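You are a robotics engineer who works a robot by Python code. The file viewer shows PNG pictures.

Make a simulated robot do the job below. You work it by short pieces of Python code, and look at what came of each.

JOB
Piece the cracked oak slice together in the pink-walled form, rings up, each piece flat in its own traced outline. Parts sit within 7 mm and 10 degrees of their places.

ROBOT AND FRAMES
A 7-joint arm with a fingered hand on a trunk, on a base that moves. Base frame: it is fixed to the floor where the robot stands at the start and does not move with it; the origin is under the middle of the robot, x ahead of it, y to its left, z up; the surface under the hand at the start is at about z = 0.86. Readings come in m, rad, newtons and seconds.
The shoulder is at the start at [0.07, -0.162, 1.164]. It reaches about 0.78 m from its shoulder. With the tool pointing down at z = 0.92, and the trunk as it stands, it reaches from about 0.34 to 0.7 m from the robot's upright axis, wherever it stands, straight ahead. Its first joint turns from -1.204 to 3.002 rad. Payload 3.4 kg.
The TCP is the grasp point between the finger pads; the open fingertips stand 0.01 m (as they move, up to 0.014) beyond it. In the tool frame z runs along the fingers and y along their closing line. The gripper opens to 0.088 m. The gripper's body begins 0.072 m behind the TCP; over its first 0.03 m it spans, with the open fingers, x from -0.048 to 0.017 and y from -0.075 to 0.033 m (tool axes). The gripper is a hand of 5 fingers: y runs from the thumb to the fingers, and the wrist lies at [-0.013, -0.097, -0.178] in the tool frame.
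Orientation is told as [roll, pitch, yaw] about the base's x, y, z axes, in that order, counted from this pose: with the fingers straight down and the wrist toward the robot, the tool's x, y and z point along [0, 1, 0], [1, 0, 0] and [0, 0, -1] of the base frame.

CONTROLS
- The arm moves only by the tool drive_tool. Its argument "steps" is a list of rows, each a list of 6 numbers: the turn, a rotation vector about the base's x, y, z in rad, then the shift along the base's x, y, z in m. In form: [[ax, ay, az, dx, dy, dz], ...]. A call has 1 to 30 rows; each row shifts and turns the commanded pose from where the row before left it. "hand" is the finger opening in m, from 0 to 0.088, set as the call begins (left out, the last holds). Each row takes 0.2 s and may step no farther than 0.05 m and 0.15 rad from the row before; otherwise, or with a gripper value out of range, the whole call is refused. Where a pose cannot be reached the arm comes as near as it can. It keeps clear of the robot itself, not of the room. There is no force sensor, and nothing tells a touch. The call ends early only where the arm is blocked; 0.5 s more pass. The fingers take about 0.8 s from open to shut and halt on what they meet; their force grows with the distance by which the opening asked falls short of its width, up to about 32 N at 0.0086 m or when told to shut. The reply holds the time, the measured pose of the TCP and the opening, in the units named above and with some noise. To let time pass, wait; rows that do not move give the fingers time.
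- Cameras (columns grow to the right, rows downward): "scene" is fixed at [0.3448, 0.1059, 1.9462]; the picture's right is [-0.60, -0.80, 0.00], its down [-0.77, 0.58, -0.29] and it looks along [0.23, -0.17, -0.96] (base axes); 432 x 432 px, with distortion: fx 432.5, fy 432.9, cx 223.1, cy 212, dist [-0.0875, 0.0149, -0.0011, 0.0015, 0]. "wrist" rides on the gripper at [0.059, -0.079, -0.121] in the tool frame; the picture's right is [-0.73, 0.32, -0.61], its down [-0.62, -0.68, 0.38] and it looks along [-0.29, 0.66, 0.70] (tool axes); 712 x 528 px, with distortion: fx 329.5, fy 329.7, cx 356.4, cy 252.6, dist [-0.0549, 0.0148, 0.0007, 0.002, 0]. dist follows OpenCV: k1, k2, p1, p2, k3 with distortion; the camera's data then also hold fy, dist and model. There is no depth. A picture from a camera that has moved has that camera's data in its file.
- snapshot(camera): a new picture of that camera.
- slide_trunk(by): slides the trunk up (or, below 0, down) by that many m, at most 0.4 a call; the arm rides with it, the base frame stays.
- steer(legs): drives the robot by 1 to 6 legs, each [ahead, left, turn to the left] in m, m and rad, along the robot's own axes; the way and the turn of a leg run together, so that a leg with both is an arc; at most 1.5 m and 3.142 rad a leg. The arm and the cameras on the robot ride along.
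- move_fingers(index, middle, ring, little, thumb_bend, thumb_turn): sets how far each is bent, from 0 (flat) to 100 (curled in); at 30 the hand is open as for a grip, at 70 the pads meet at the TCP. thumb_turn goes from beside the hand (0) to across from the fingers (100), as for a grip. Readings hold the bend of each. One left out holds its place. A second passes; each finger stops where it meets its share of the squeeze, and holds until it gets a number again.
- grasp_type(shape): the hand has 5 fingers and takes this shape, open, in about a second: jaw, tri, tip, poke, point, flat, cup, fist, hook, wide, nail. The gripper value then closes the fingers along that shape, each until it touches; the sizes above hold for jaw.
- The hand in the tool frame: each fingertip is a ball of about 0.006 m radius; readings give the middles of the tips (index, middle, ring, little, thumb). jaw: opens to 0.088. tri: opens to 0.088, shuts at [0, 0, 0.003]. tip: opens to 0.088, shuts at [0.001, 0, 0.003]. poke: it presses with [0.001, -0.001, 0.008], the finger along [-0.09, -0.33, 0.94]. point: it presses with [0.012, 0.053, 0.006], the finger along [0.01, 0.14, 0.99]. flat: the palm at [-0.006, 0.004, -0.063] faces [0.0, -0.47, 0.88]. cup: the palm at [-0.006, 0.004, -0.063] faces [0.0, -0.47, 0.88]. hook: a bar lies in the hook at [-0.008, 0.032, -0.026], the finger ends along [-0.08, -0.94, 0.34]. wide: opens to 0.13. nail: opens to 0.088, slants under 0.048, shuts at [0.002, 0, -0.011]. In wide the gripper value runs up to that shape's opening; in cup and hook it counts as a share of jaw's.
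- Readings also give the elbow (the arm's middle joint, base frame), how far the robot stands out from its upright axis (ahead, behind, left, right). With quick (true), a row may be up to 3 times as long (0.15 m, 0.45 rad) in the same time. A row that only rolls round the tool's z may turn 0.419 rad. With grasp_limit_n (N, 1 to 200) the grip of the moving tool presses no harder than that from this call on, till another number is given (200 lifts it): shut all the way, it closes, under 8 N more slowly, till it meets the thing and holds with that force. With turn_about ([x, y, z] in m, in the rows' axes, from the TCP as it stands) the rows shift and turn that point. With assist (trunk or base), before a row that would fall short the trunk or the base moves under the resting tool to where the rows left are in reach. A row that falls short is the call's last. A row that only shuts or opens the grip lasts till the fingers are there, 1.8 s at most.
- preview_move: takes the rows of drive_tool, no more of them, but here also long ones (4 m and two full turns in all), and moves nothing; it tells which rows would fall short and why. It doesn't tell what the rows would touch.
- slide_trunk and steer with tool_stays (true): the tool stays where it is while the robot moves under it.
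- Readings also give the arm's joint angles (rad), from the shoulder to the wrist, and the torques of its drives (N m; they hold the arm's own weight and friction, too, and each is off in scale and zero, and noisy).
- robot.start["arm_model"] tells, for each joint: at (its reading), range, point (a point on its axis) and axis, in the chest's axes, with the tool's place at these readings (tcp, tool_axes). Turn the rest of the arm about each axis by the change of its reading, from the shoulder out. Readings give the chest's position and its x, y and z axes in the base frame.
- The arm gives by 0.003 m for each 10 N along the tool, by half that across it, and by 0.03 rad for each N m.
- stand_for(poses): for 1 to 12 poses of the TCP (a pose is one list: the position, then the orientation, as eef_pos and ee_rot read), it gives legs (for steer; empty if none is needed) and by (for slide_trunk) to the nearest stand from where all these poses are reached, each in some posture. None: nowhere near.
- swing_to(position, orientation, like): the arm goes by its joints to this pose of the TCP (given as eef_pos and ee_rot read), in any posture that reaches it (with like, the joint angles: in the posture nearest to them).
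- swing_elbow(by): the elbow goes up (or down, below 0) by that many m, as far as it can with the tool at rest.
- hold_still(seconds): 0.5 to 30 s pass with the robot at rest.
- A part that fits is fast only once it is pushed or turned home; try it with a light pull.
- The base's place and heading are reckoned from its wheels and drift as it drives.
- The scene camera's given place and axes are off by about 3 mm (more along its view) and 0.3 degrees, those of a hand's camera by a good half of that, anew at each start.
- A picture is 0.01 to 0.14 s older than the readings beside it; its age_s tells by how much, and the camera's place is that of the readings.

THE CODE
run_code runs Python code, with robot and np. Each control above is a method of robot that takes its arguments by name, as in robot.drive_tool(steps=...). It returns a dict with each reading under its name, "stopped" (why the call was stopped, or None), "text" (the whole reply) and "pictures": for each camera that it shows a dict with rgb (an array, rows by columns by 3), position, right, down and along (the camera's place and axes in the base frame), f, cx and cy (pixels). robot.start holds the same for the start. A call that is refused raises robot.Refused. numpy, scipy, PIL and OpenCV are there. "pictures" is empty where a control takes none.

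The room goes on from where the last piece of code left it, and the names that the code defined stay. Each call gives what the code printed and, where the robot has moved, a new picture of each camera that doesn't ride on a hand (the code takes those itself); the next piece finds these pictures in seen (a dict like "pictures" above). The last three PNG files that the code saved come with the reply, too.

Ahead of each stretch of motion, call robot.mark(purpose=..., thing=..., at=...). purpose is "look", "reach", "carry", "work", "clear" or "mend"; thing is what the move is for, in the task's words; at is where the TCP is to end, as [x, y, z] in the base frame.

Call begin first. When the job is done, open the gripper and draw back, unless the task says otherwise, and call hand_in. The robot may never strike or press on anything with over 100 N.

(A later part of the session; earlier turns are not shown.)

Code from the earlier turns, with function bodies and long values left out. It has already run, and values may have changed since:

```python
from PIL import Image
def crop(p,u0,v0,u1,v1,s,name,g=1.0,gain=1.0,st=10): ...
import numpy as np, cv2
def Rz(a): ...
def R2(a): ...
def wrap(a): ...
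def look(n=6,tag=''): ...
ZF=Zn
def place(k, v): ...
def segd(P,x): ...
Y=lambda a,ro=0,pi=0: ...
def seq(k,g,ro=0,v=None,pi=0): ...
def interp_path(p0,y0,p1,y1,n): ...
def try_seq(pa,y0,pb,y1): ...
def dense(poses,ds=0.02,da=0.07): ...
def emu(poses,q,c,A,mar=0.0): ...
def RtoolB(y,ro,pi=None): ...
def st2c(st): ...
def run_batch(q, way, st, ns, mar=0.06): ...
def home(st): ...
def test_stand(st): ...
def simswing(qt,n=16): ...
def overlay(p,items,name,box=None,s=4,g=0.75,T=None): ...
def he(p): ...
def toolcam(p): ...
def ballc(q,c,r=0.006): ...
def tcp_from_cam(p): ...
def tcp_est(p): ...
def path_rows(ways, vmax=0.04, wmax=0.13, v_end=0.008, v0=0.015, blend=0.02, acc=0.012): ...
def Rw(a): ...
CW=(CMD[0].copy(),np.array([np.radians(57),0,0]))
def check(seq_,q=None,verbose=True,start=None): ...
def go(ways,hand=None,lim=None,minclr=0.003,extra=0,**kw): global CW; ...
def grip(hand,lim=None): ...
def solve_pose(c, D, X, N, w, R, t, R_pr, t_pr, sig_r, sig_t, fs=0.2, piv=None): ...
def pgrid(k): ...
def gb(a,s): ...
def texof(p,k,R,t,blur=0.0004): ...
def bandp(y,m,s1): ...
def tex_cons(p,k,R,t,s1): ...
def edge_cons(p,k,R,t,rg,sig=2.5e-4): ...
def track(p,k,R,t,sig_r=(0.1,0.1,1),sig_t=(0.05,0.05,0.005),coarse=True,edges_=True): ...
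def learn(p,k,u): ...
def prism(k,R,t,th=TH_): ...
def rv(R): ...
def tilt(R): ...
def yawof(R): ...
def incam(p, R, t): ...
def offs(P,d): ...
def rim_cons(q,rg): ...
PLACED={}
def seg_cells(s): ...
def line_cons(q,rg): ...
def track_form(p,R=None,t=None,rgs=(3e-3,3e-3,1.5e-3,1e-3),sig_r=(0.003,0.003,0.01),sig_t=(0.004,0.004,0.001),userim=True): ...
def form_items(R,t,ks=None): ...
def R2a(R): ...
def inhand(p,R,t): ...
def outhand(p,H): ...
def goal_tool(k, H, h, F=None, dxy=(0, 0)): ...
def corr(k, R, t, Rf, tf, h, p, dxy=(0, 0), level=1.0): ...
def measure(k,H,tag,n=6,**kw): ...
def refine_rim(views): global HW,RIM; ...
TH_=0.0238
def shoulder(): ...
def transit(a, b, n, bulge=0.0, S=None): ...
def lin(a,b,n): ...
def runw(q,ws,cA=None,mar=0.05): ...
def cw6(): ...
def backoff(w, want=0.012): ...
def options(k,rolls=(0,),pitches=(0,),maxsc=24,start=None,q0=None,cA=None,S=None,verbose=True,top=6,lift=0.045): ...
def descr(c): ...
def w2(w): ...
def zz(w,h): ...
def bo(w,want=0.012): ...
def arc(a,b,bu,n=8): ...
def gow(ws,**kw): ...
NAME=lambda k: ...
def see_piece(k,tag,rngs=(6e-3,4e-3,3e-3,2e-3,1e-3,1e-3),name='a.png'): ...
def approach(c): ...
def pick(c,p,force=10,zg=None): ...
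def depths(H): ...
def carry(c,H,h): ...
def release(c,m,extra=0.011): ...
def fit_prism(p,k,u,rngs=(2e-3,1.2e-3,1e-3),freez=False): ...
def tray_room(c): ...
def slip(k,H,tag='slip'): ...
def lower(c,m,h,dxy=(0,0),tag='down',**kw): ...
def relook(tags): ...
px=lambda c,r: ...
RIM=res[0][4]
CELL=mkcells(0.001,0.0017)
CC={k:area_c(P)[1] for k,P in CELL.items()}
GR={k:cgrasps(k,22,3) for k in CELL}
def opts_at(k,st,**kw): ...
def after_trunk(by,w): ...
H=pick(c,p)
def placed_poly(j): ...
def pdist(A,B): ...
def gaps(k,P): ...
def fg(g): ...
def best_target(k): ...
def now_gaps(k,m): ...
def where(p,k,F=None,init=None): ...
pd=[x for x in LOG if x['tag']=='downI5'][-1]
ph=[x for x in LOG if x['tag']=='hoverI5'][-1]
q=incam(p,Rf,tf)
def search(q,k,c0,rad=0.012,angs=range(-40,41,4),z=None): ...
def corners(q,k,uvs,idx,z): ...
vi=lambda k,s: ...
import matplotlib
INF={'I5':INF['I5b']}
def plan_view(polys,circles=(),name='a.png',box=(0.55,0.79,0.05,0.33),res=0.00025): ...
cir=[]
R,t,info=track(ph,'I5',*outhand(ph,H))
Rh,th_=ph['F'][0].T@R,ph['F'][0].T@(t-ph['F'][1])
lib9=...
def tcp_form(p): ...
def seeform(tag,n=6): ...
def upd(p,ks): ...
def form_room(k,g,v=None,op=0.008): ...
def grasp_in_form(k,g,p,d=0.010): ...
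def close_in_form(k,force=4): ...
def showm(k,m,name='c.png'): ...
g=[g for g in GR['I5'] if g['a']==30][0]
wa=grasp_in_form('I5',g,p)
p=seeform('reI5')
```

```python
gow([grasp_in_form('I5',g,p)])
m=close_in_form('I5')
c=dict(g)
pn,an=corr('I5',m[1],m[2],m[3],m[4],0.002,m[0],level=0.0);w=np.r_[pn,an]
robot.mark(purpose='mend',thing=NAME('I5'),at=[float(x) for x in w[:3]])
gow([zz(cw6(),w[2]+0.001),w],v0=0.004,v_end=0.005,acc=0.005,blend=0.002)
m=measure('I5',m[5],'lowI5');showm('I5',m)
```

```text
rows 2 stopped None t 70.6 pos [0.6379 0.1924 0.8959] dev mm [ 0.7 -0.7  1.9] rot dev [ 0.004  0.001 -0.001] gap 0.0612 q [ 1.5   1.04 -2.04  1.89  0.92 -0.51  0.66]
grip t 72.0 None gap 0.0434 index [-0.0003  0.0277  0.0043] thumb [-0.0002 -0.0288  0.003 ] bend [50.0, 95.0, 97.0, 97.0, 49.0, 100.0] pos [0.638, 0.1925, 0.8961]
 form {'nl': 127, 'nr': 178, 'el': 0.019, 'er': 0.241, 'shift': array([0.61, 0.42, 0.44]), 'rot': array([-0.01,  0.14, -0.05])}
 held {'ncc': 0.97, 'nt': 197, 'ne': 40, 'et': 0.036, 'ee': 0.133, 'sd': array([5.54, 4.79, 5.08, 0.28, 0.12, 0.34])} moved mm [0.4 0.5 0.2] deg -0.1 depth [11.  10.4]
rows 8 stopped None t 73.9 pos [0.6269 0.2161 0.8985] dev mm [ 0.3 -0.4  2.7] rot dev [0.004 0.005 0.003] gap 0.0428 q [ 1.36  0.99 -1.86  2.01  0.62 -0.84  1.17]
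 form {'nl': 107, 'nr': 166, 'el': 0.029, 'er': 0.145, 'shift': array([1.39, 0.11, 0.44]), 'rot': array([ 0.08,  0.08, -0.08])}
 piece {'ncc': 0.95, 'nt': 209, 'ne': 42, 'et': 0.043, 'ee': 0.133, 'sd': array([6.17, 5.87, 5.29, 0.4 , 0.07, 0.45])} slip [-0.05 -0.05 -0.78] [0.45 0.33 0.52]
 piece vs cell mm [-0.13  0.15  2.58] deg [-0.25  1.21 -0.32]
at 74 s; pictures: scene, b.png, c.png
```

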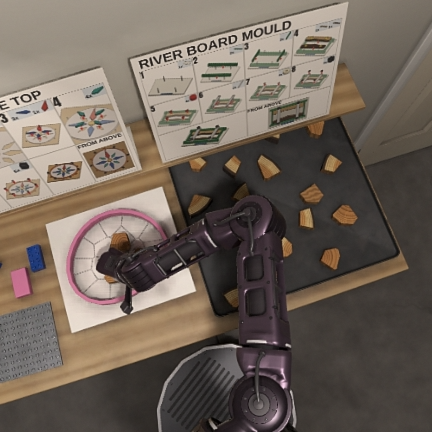

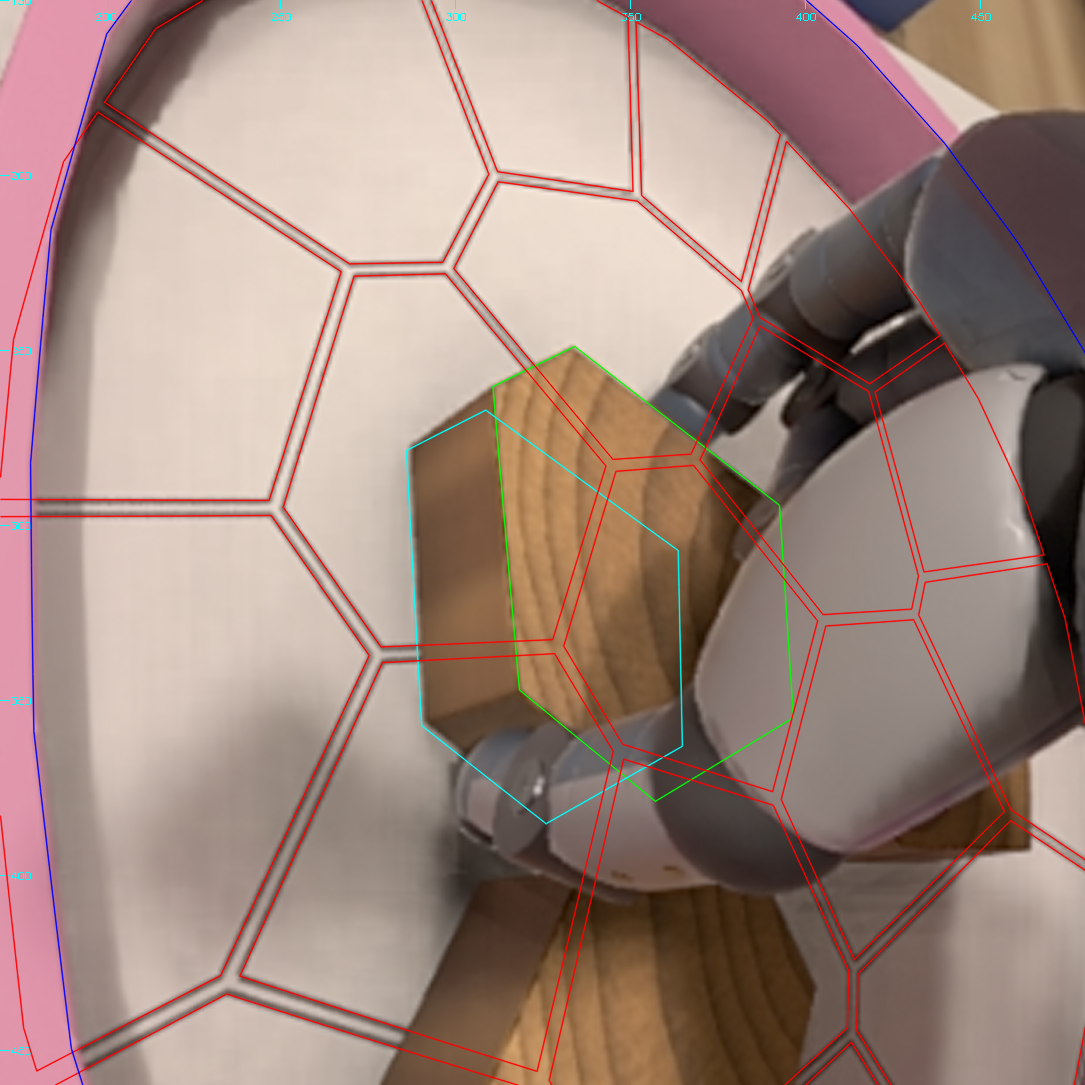

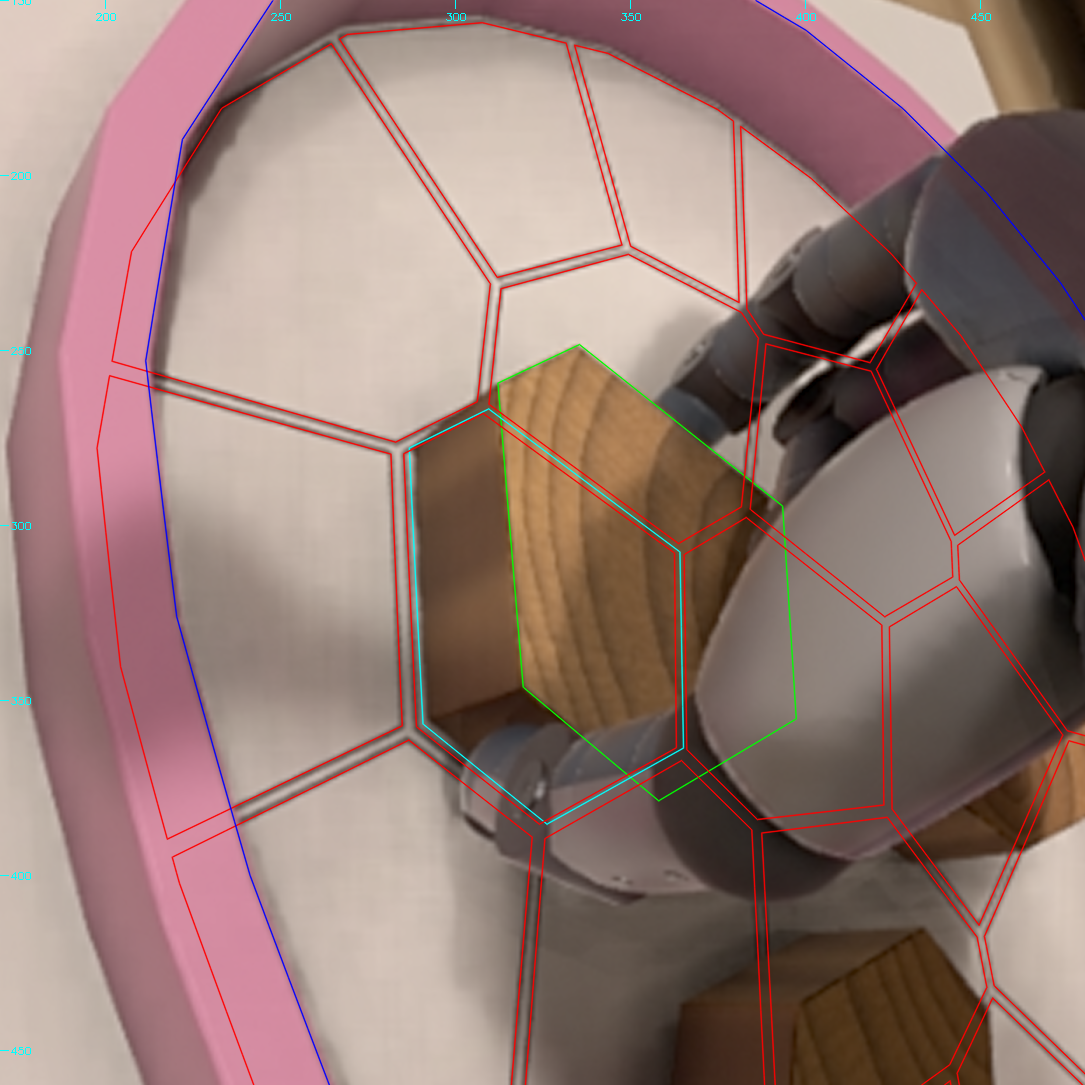

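```python
p=release(c,m);del INF['I5'];upd(p,['I4','C'])
for k in('C','I4'):
    for g in GR[k]:
        if g['sc']<15:
            y0=np.degrees(wrap(np.radians(g['a'])+INF[k][2]))
            if -60<g['a']<160: print(k,g['a'],round(y0),'dev %.0f m %.1f'%(g['dev'],g['m']*1e3),sorted(g['bl']),form_room(k,g),form_room(k,g,np.r_[CC[k],0]))
```

```text
grip t 75.3 None gap 0.0591 index [0.0004 0.0349 0.003 ] thumb [ 0.0005 -0.0363  0.0029] bend [43.0, 93.0, 96.0, 97.0, 43.0, 100.0] pos [0.6268, 0.2157, 0.8984]
 form {'nl': 103, 'nr': 165, 'el': 0.024, 'er': 0.161, 'shift': array([1.39, 0.15, 0.37]), 'rot': array([ 0.11,  0.08, -0.06])}
 lies {'ncc': 0.95, 'nt': 217, 'ne': 41, 'et': 0.047, 'ee': 0.117, 'sd': array([5.93, 5.55, 5.22, 0.35, 0.07, 0.4 ])} off mm [-0.2  -0.11  0.43] deg [-0.43  0.45 -0.54]
  I4 at [0.6191 0.1377 0.9022] -8.1 deg ncc 0.99 198 
  C at [0.6863 0.1666 0.9019] 10.7 deg ncc 0.72 51 IGNORED
C 18 29 dev 14 m 7.5 ['I1', 'I4'] (np.float64(0.0008), 'I4') (np.float64(0.0026), 'I5')
C 21 32 dev 11 m 8.1 ['I1', 'I4'] (np.float64(0.0008), 'I4') (np.float64(0.0023), 'I5')
C 24 35 dev 8 m 8.0 ['I1', 'I4'] (np.float64(0.0011), 'I4') (np.float64(0.0028), 'I5')
C 27 38 dev 6 m 7.7 ['I1', 'I4'] (np.float64(0.0015), 'I4') (np.float64(0.0033), 'I5')
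C 30 41 dev 9 m 7.9 ['I1', 'I4'] (np.float64(0.0016), 'I4') (np.float64(0.0029), 'I5')
C 132 143 dev 12 m 11.5 ['I2', 'I5'] (np.float64(0.0091), 'I5') (np.float64(-0.0196), 'I5')
C -48 -37 dev 12 m 11.5 ['I2', 'I5'] (np.float64(0.0091), 'I5') (np.float64(-0.0196), 'I5')
C 135 146 dev 9 m 12.7 ['I2', 'I5'] (np.float64(0.0093), 'I5') (np.float64(-0.0197), 'I5')
C -45 -34 dev 9 m 12.7 ['I2', 'I5'] (np.float64(0.0093), 'I5') (np.float64(-0.0197), 'I5')
C 138 149 dev 6 m 13.8 ['I2', 'I5'] (np.float64(0.0096), 'I5') (np.float64(-0.0198), 'I5')
C -42 -31 dev 6 m 13.8 ['I2', 'I5'] (np.float64(0.0096), 'I5') (np.float64(-0.0198), 'I5')
C 141 152 dev 3 m 13.8 ['I2', 'I5'] (np.float64(0.0099), 'I5') (np.float64(-0.0199), 'I5')
C -39 -28 dev 3 m 13.8 ['I2', 'I5'] (np.float64(0.0099), 'I5') (np.float64(-0.0199), 'I5')
C 144 155 dev 6 m 12.6 ['I2', 'I5'] (np.float64(0.0102), 'I5') (np.float64(-0.0199), 'I5')
C -36 -25 dev 6 m 12.6 ['I2', 'I5'] (np.float64(0.0102), 'I5') (np.float64(-0.0199), 'I5')
C 147 158 dev 9 m 11.4 ['I2', 'I5'] (np.float64(0.0107), 'I5') (np.float64(-0.0198), 'I5')
C -33 -22 dev 9 m 11.4 ['I2', 'I5'] (np.float64(0.0107), 'I5') (np.float64(-0.0198), 'I5')
C 150 161 dev 12 m 10.2 ['I2', 'I5'] (np.float64(0.0111), 'I5') (np.float64(-0.0197), 'I5')
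C -30 -19 dev 12 m 10.2 ['I2', 'I5'] (np.float64(0.0111), 'I5') (np.float64(-0.0197), 'I5')
I4 69 61 dev 13 m 12.3 ['I5', 'O6'] (np.float64(0.0056), 'W') (np.float64(-0.0199), 'I5')
I4 132 124 dev 13 m 11.4 ['I3', 'O7'] (np.float64(0.0203), 'I5') (np.float64(0.0045), 'I5')
I4 -48 -56 dev 13 m 11.4 ['I3', 'O7'] (np.float64(0.0203), 'I5') (np.float64(0.0045), 'I5')
I4 135 127 dev 10 m 12.4 ['I3', 'O7'] (np.float64(0.0218), 'I5') (np.float64(0.0058), 'I5')
I4 -45 -53 dev 10 m 12.4 ['I3', 'O7'] (np.float64(0.0218), 'I5') (np.float64(0.0058), 'I5')
I4 138 130 dev 7 m 13.5 ['I3', 'O7'] (np.float64(0.0234), 'I5') (np.float64(0.0071), 'I5')
I4 -42 -50 dev 7 m 13.5 ['I3', 'O7'] (np.float64(0.0234), 'I5') (np.float64(0.0071), 'I5')
I4 141 133 dev 4 m 14.5 ['I3', 'O7'] (np.float64(0.025), 'I5') (np.float64(0.0084), 'I5')
I4 -39 -47 dev 4 m 14.5 ['I3', 'O7'] (np.float64(0.025), 'I5') (np.float64(0.0084), 'I5')
I4 144 136 dev 3 m 15.5 ['I3', 'O7'] (np.float64(0.0237), 'W') (np.float64(0.0097), 'I5')
I4 -36 -44 dev 3 m 15.5 ['I3', 'O7'] (np.float64(0.0237), 'W') (np.float64(0.0097), 'I5')
I4 147 139 dev 6 m 16.5 ['I3', 'O7'] (np.float64(0.0223), 'W') (np.float64(0.0109), 'I5')
I4 -33 -41 dev 6 m 16.5 ['I3', 'O7'] (np.float64(0.0223), 'W') (np.float64(0.0109), 'I5')
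I4 150 142 dev 9 m 17.4 ['I3', 'O7'] (np.float64(0.0209), 'W') (np.float64(0.0115), 'C')
I4 -30 -38 dev 9 m 17.4 ['I3', 'O7'] (np.float64(0.0209), 'W') (np.float64(0.0115), 'C')
I4 153 145 dev 12 m 16.4 ['I3', 'O7'] (np.float64(0.0195), 'W') (np.float64(0.01), 'C')
I4 -27 -35 dev 12 m 16.4 ['I3', 'O7'] (np.float64(0.0195), 'W') (np.float64(0.01), 'C')
I4 156 148 dev 15 m 15.4 ['I3', 'O7'] (np.float64(0.0182), 'W') (np.float64(0.0085), 'C')
I4 -24 -32 dev 15 m 15.4 ['I3', 'O7'] (np.float64(0.0182), 'W') (np.float64(0.0085), 'C')
at 75 s; pictures: scene, d.png
```

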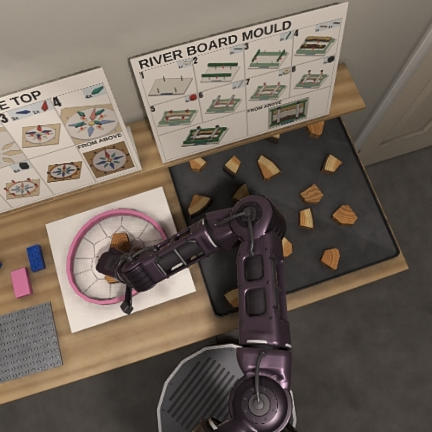

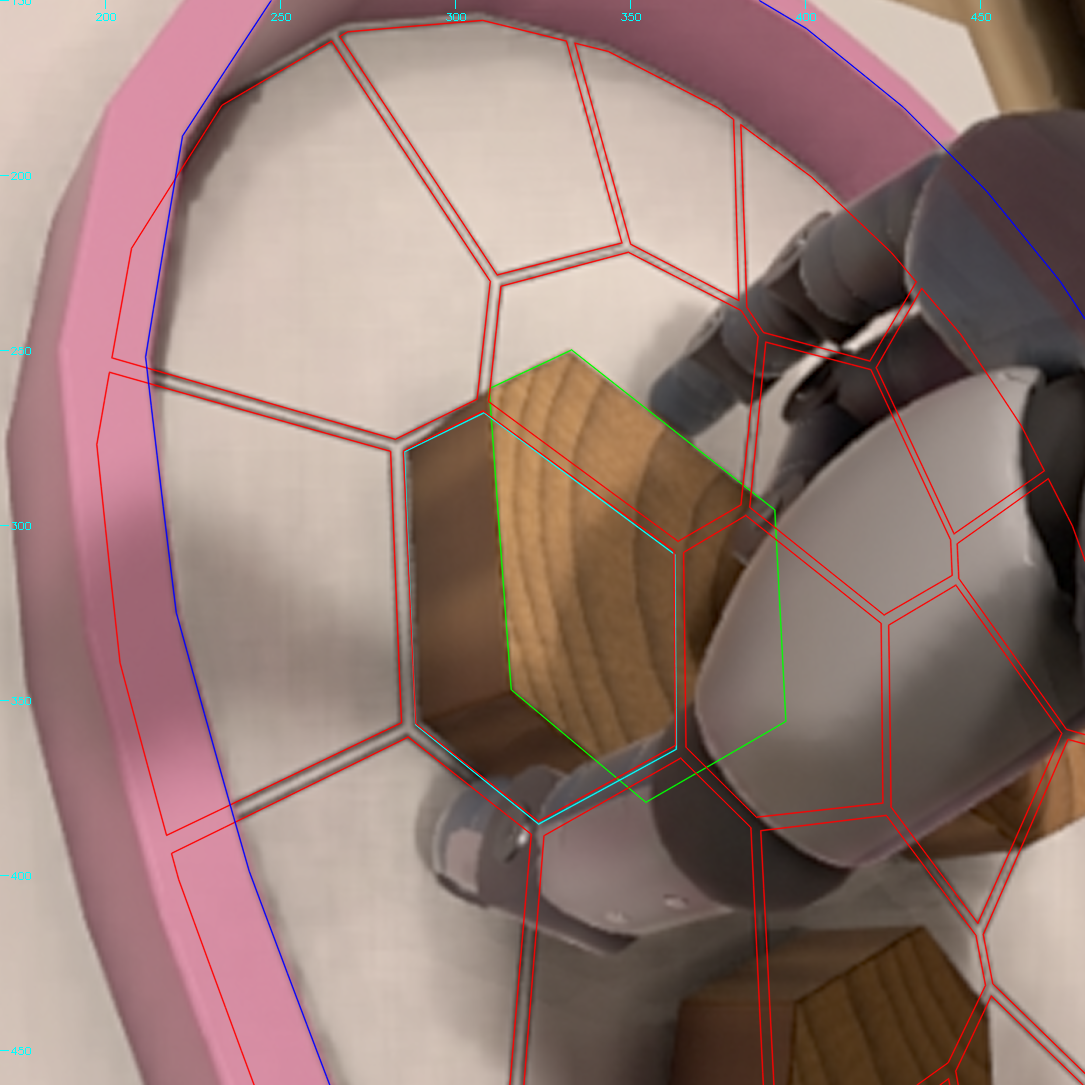

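```python
g=[g for g in GR['C'] if g['a']==27][0];c=dict(g)
wa=grasp_in_form('C',g,p);print(wa,g['w'])
robot.mark(purpose='mend',thing=NAME('C'),at=[float(x) for x in wa[:3]])
gow([zz(cw6(),0.924),zz(wa,0.924),zz(wa,0.917)],hand=g['w']+0.010,v0=0.008,blend=0.006,v_end=0.008,acc=0.008)
p=seeform('preC2');upd(p,['I4','C']);print((grasp_in_form('C',g,p)-cw6()).round(4),form_room('C',g,op=0.005))
crop(p,170,150,480,500,3,'a.png',g=0.7,st=50)
```

```text
[0.6842 0.1702 0.8941 0.6661 0.     0.    ] 0.04445257011244971
rows 7 stopped None t 77.4 pos [0.6835 0.1701 0.9175] dev mm [-0.7 -0.1  0.5] rot dev [ 0.003  0.001 -0.002] gap 0.0545 q [ 1.52  1.04 -1.96  1.77  1.06 -0.57  0.61]
 form {'nl': 169, 'nr': 126, 'el': 0.027, 'er': 0.167, 'shift': array([ 0.49, -0.03,  0.84]), 'rot': array([-0.05,  0.1 ,  0.01])}
  I4 at [0.6195 0.1371 0.9019] -7.7 deg ncc 0.99 212 
  C at [0.6863 0.1664 0.9017] 10.8 deg ncc 0.98 229 
[-0.0002 -0.0001 -0.0224 -0.006   0.      0.    ] (np.float64(0.004), 'I4')
at 77 s; pictures: scene, a.png
```

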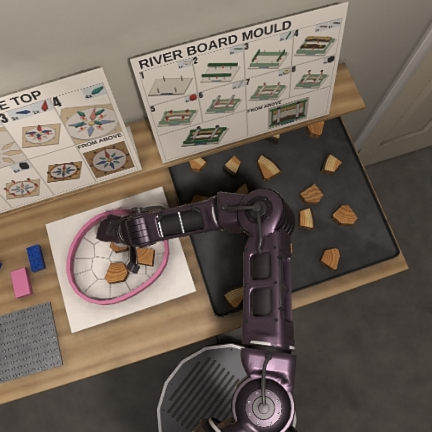

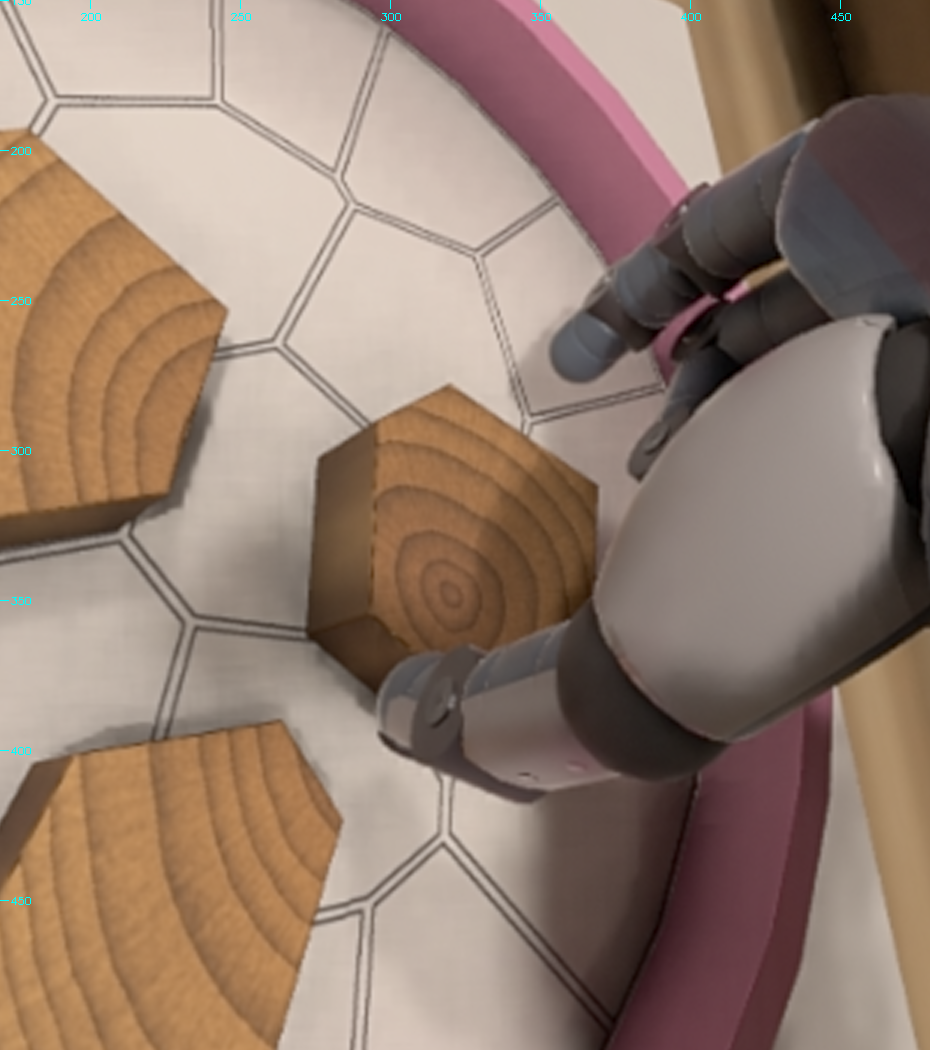

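```python
gow([grasp_in_form('C',g,p)])
m=close_in_form('C')
pn,an=corr('C',m[1],m[2],m[3],m[4],0.0018,m[0],level=0.0);w=np.r_[pn,an];s0=cw6()
via=zz(w,w[2]+0.001)+[0.014,0.001,0,0,0,0]
robot.mark(purpose='mend',thing=NAME('C'),at=[float(x) for x in w[:3]])
gow([zz(s0,w[2]+0.001),via,w],v0=0.004,v_end=0.004,acc=0.005,blend=0.006)
m=measure('C',m[5],'lowC');showm('C',m);now_gaps('C',m)
```

```text
rows 2 stopped None t 78.2 pos [0.6836 0.169  0.8962] dev mm [-0.4 -1.   1.6] rot dev [0.003 0.001 0.004] gap 0.0545 q [ 1.45  1.02 -1.95  1.73  1.01 -0.53  0.64]
grip t 79.6 None gap 0.0404 index [-0.0004  0.0258  0.0031] thumb [ 0.0001 -0.0268  0.0024] bend [52.0, 96.0, 97.0, 99.0, 50.0, 100.0] pos [0.6839, 0.1694, 0.8958]
 form {'nl': 143, 'nr': 140, 'el': 0.031, 'er': 0.192, 'shift': array([1.08, 1.67, 0.15]), 'rot': array([-0.03,  0.03,  0.07])}
 held {'ncc': 0.95, 'nt': 160, 'ne': 30, 'et': 0.038, 'ee': 0.269, 'sd': array([5.84, 5.03, 6.42, 0.3 , 0.09, 0.34])} moved mm [1.2 0.3 0.1] deg -0.0 depth [10.2  9.8]
rows 7 stopped None t 81.5 pos [0.6613 0.19   0.8972] dev mm [-0.4 -0.6  0.9] rot dev [-0.001 -0.     0.001] gap 0.0404 q [ 1.39  1.01 -1.87  1.89  0.7  -0.77  1.09]
 form {'nl': 117, 'nr': 182, 'el': 0.027, 'er': 0.163, 'shift': array([0.4 , 0.15, 1.13]), 'rot': array([ 0.13,  0.11, -0.01])}
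 piece {'ncc': 0.95, 'nt': 173, 'ne': 33, 'et': 0.04, 'ee': 0.232, 'sd': array([7.24, 5.68, 6.82, 0.41, 0.11, 0.47])} slip [ 0.   -0.2  -0.14] [ 0.18  1.23 -0.22]
 piece vs cell mm [-0.1  -0.34  2.44] deg [1.13 1.16 0.03]
 gaps now {'I5': 1.4}
at 82 s; pictures: scene, b.png, c.png
```

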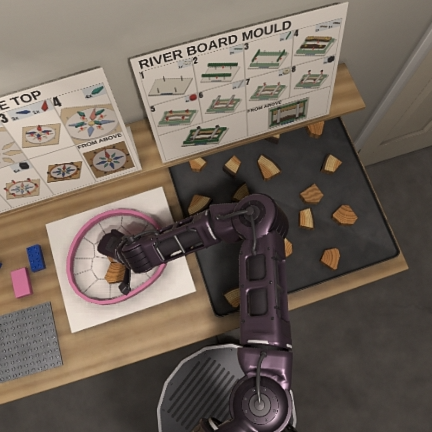

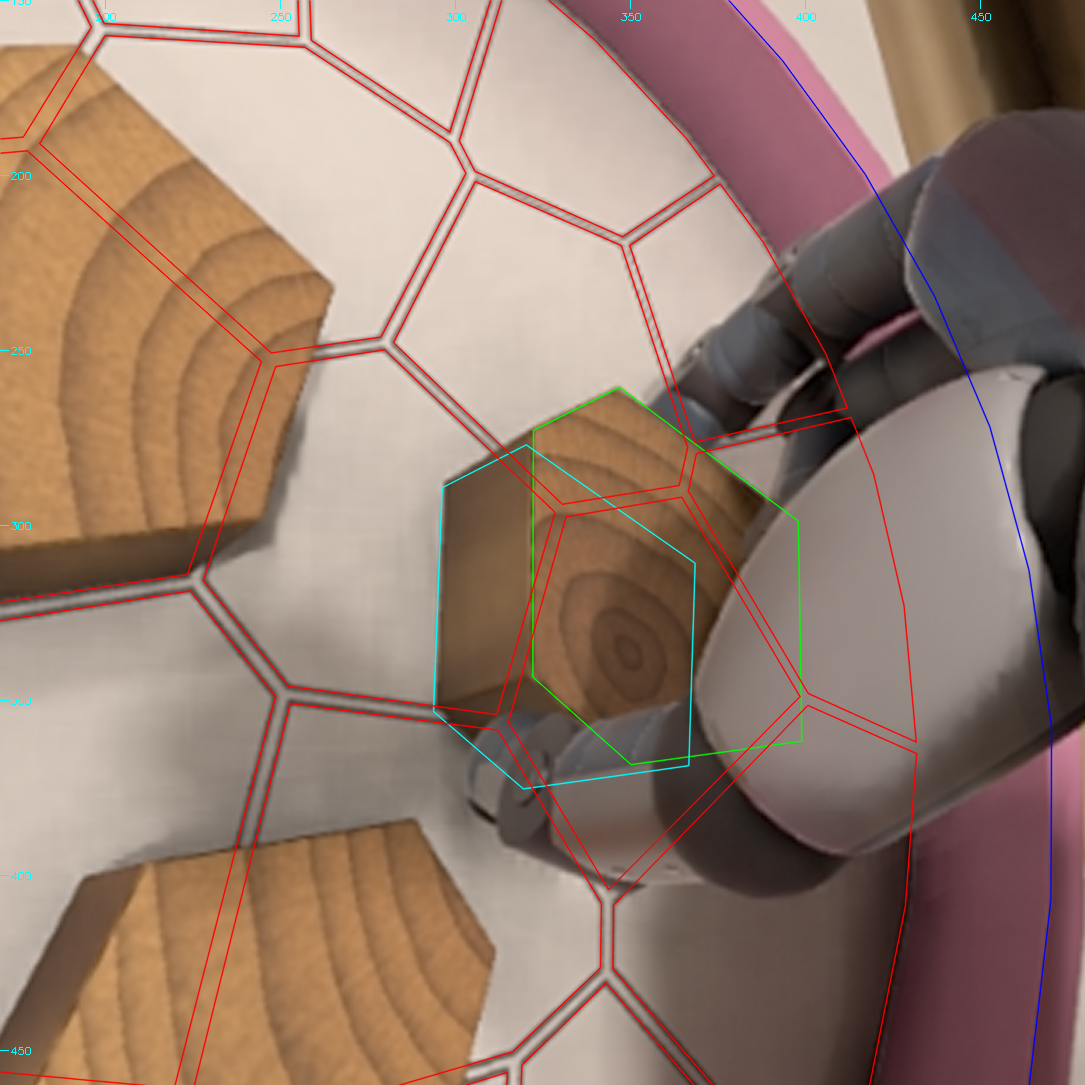

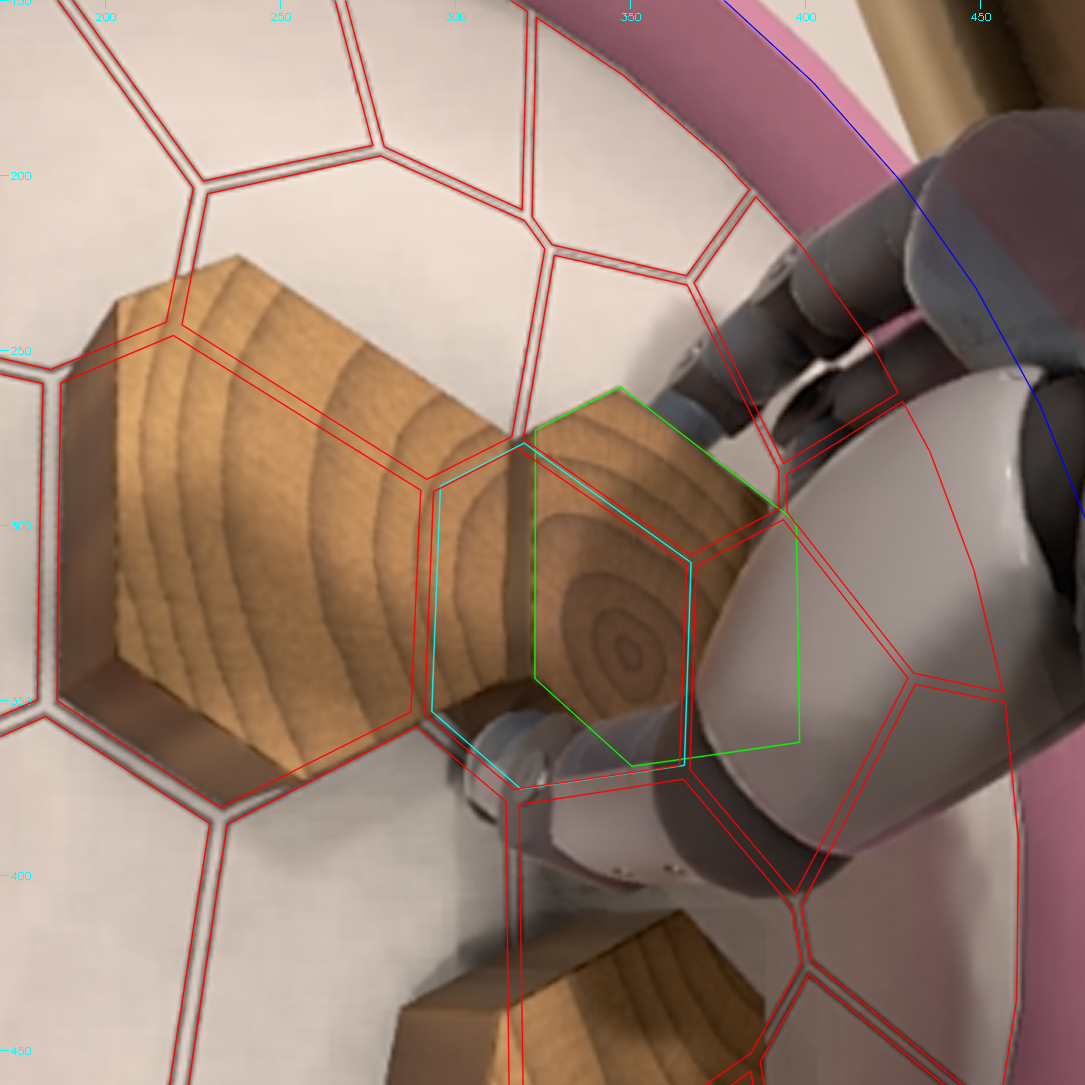

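```python
p=release(c,m,0.009);del INF['C'];upd(p,['I4'])
for k in('I5',):
    R_,t_,info=where(p,k);print(k,((t_-np.r_[CC[k],ZF+TH_])*1e3).round(2),rv(R_),info);PLACED[k]=(R_,t_)
for a in(-36,144):
    g=[g for g in GR['I4'] if g['a']==a][0];wa=grasp_in_form('I4',g,p);wb=wa+[-0.003,0.028,0,0.135,0,0];print(wa)
    check(path_rows([CW]+[w2(w) for w in[zz(cw6(),0.924),zz(wa,0.924),wa,wb]]))
```

```text
grip t 82.8 None gap 0.0535 index [-0.0005  0.033   0.0039] thumb [ 0.0011 -0.0332  0.0022] bend [45.0, 93.0, 96.0, 97.0, 46.0, 100.0] pos [0.6616, 0.1913, 0.898]
 form {'nl': 124, 'nr': 186, 'el': 0.023, 'er': 0.157, 'shift': array([ 0.71, -0.07,  1.03]), 'rot': array([ 0.12,  0.11, -0.03])}
 lies {'ncc': 0.95, 'nt': 172, 'ne': 35, 'et': 0.034, 'ee': 0.141, 'sd': array([6.89, 5.07, 6.15, 0.33, 0.09, 0.39])} off mm [-0.44 -0.08 -0.05] deg [0.2  0.22 0.4 ]
  I4 at [0.6194 0.1372 0.902 ] -7.8 deg ncc 0.96 171 
I5 [ 0.08 -0.2   0.22] [-0.06  0.15 -0.06] {'ncc': 0.98, 'nt': 285, 'ne': 65, 'et': 0.028, 'ee': 0.196, 'sd': array([3.93, 3.96, 2.65, 0.1 , 0.06, 0.19])}
[ 0.6206  0.1375  0.8936 -0.7641  0.      0.    ]
emu err 0.0000 shelf 0.088 minmargin [1.15 1.04 0.15 0.42 1.91 0.03 0.45] q_end [ 1.74  0.64 -2.42  2.03  0.86 -1.34  2.53] maxdq 0.14
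[0.6198 0.1396 0.8936 2.3775 0.     0.    ]
emu err 0.0000 shelf 0.027 minmargin [1.37 1.19 0.51 0.59 0.63 0.03 1.03] q_end [ 1.37  0.79 -1.8   1.24  2.19 -1.38 -1.98] maxdq 0.17
at 83 s; pictures: scene, d.png
```

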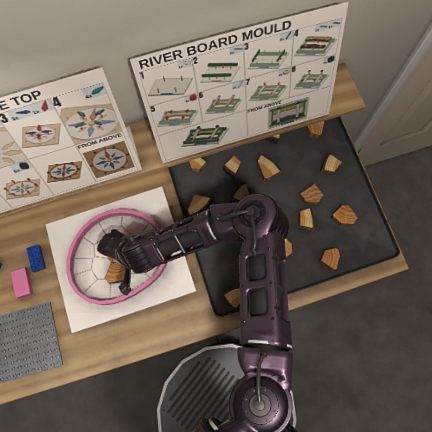

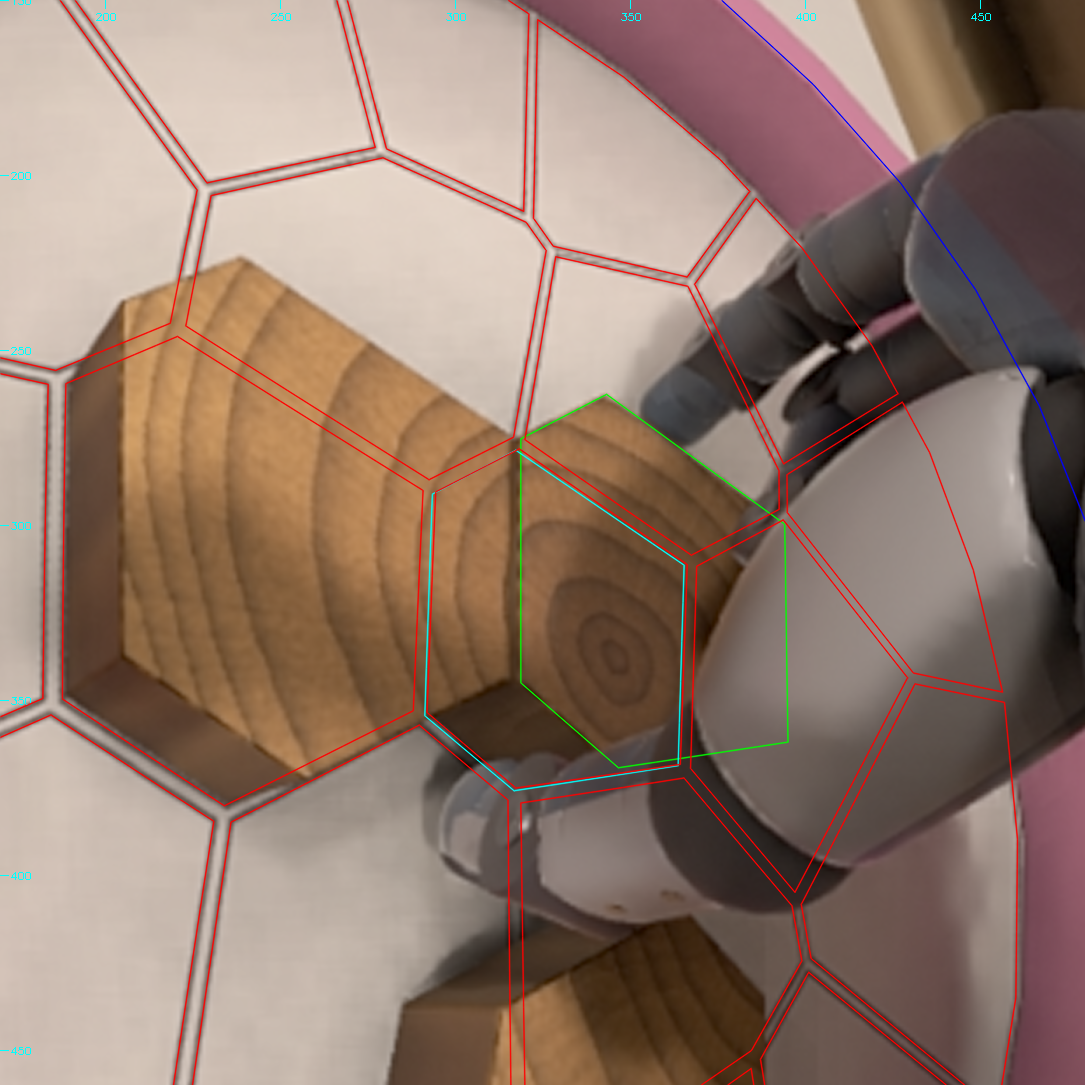

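```python
g=[g for g in GR['I4'] if g['a']==-36][0];c=dict(g);wa=grasp_in_form('I4',g,p)
robot.mark(purpose='mend',thing=NAME('I4'),at=[float(x) for x in wa[:3]])
gow([zz(cw6(),0.924),zz(wa,0.924),zz(wa,0.917)],v0=0.008,blend=0.006,v_end=0.008,acc=0.008)
p=seeform('preI42');upd(p,['I4']);print((grasp_in_form('I4',g,p)-cw6()).round(4),form_room('I4',g,op=0.008))
for k in('I5','C'):
    R_,t_,info=where(p,k);print(k,((t_-np.r_[CC[k],ZF+TH_])*1e3).round(2),rv(R_),info)
crop(p,100,150,480,500,3,'a.png',g=0.7,st=50)
```

```text
rows 15 stopped None t 86.3 pos [0.6202 0.1374 0.9194] dev mm [-0.4 -0.1  2.4] rot dev [ 0.006 -0.001  0.001] gap 0.0533 q [ 1.8   0.73 -2.38  2.05  0.94 -1.4   2.52]
 form {'nl': 153, 'nr': 153, 'el': 0.043, 'er': 0.26, 'shift': array([0.67, 0.26, 0.45]), 'rot': array([-0.03, -0.07, -0.06])}
  I4 at [0.6194 0.1374 0.9021] -7.9 deg ncc 0.96 215 
[ 0.0005 -0.0004 -0.0229 -0.0013  0.      0.    ] (np.float64(0.0238), 'W')
I5 [-0.03 -0.11  0.59] [ 0.02 -0.02 -0.07] {'ncc': 0.99, 'nt': 285, 'ne': 67, 'et': 0.027, 'ee': 0.221, 'sd': array([4.72, 4.69, 1.96, 0.04, 0.05, 0.18])}
C [-0.51 -0.14  0.  ] [ 0.04 -0.08  0.25] {'ncc': 0.99, 'nt': 248, 'ne': 60, 'et': 0.025, 'ee': 0.109, 'sd': array([3.39, 3.27, 2.77, 0.09, 0.08, 0.19])}
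at 86 s; pictures: scene, a.png
```

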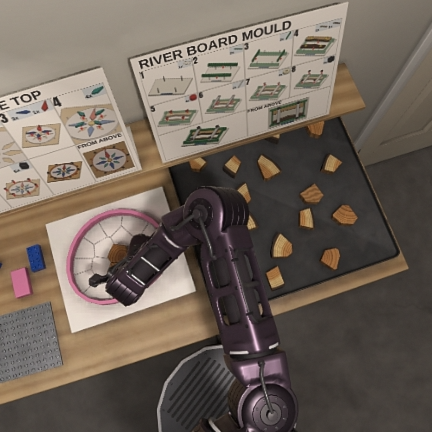

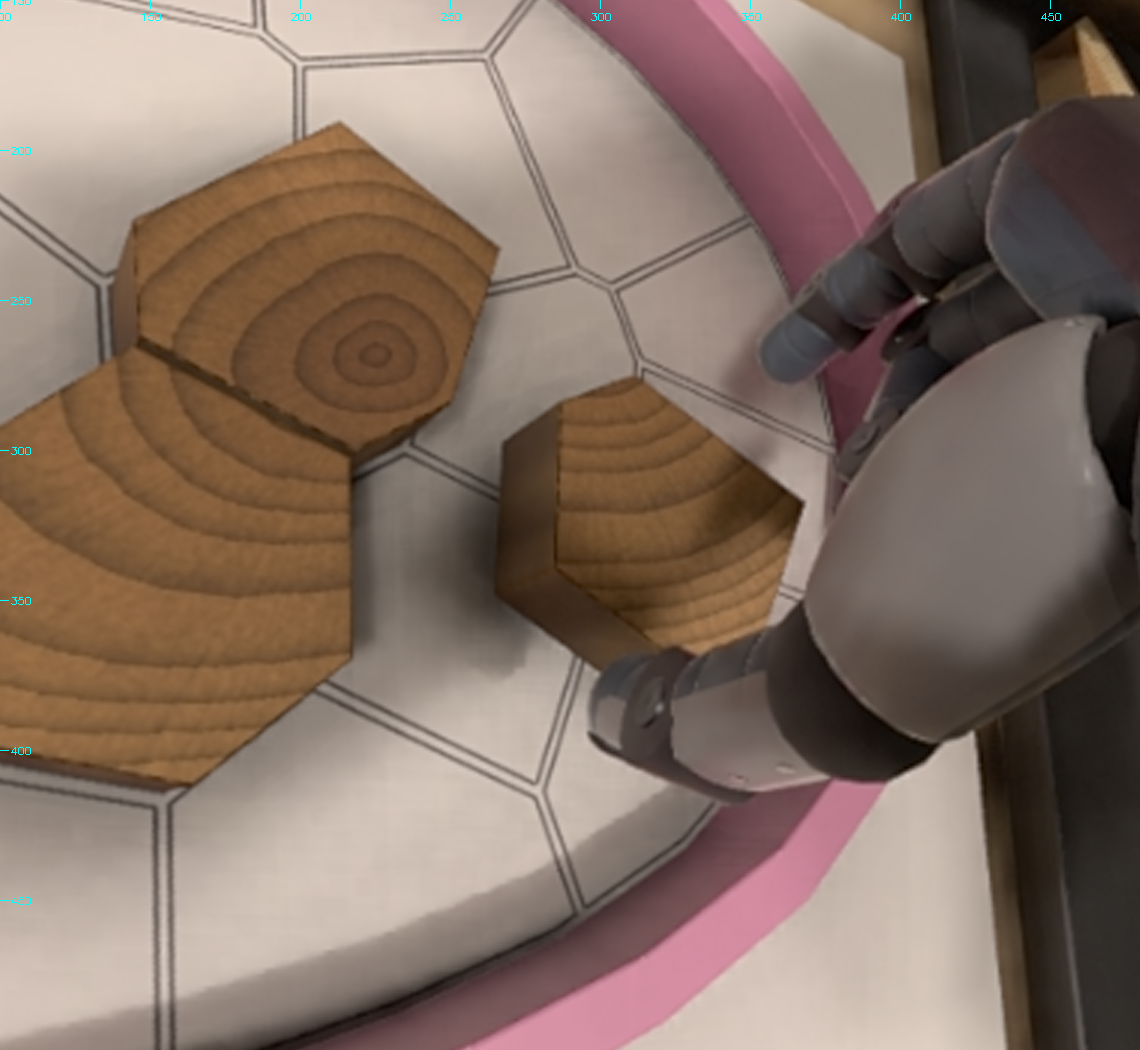

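```python
PLACED['I5']=where(p,'I5')[:2];PLACED['C']=where(p,'C')[:2]
gow([grasp_in_form('I4',g,p)])
m=close_in_form('I4');d=best_target('I4')
pn,an=corr('I4',m[1],m[2],m[3],m[4],0.0018,m[0],d,level=0.0);w=np.r_[pn,an];s0=cw6()
via=zz(w,w[2]+0.0005)+[-0.002,-0.008,0,0,0,0]
robot.mark(purpose='mend',thing=NAME('I4'),at=[float(x) for x in w[:3]])
gow([zz(s0,w[2]+0.001),via,w],v0=0.004,v_end=0.004,acc=0.005,blend=0.004)
m=measure('I4',m[5],'lowI4');showm('I4',m);now_gaps('I4',m)
```

```text
rows 2 stopped None t 87.1 pos [0.621  0.1367 0.896 ] dev mm [-0.  -0.4  1.9] rot dev [ 0.004 -0.002  0.004] gap 0.0533 q [ 1.73  0.72 -2.38  2.    0.9  -1.38  2.54]
grip t 88.5 None gap 0.0342 index [-0.0002  0.0217  0.0038] thumb [-0.0007 -0.0248  0.0016] bend [55.0, 95.0, 97.0, 98.0, 52.0, 100.0] pos [0.6212, 0.1368, 0.8961]
 form {'nl': 115, 'nr': 109, 'el': 0.045, 'er': 0.273, 'shift': array([ 1.37, -0.27,  0.24]), 'rot': array([ 0.01,  0.  , -0.12])}
 held {'ncc': 0.94, 'nt': 162, 'ne': 34, 'et': 0.041, 'ee': 0.176, 'sd': array([6.14, 7.39, 3.44, 0.06, 0.22, 0.28])} moved mm [-0.  -0.2  0.2] deg 0.9 depth [11.4  9.3]
 target mm [-0.29 -0.11] {'C': 1.7, 'I5': 2.0}
rows 6 stopped None t 90.2 pos [0.6175 0.1669 0.8962] dev mm [-0.2  0.5  0.5] rot dev [0.005 0.003 0.001] gap 0.033 q [ 1.75  0.65 -2.39  2.04  0.88 -1.36  2.52]
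 form {'nl': 142, 'nr': 180, 'el': 0.046, 'er': 0.241, 'shift': array([ 0.74, -0.07,  0.61]), 'rot': array([ 0.02, -0.12,  0.03])}
 piece {'ncc': 0.97, 'nt': 153, 'ne': 37, 'et': 0.04, 'ee': 0.144, 'sd': array([ 7.16, 10.74,  3.51,  0.12,  0.3 ,  0.43])} slip [ 0.06  0.03 -0.27] [ 0.98  0.25 -0.24]
 piece vs cell mm [-0.48  0.24  2.36] deg [ 1.56  0.75 -0.  ]
 gaps now {'C': 1.8, 'I5': 1.1}
at 90 s; pictures: scene, b.png, c.png
```

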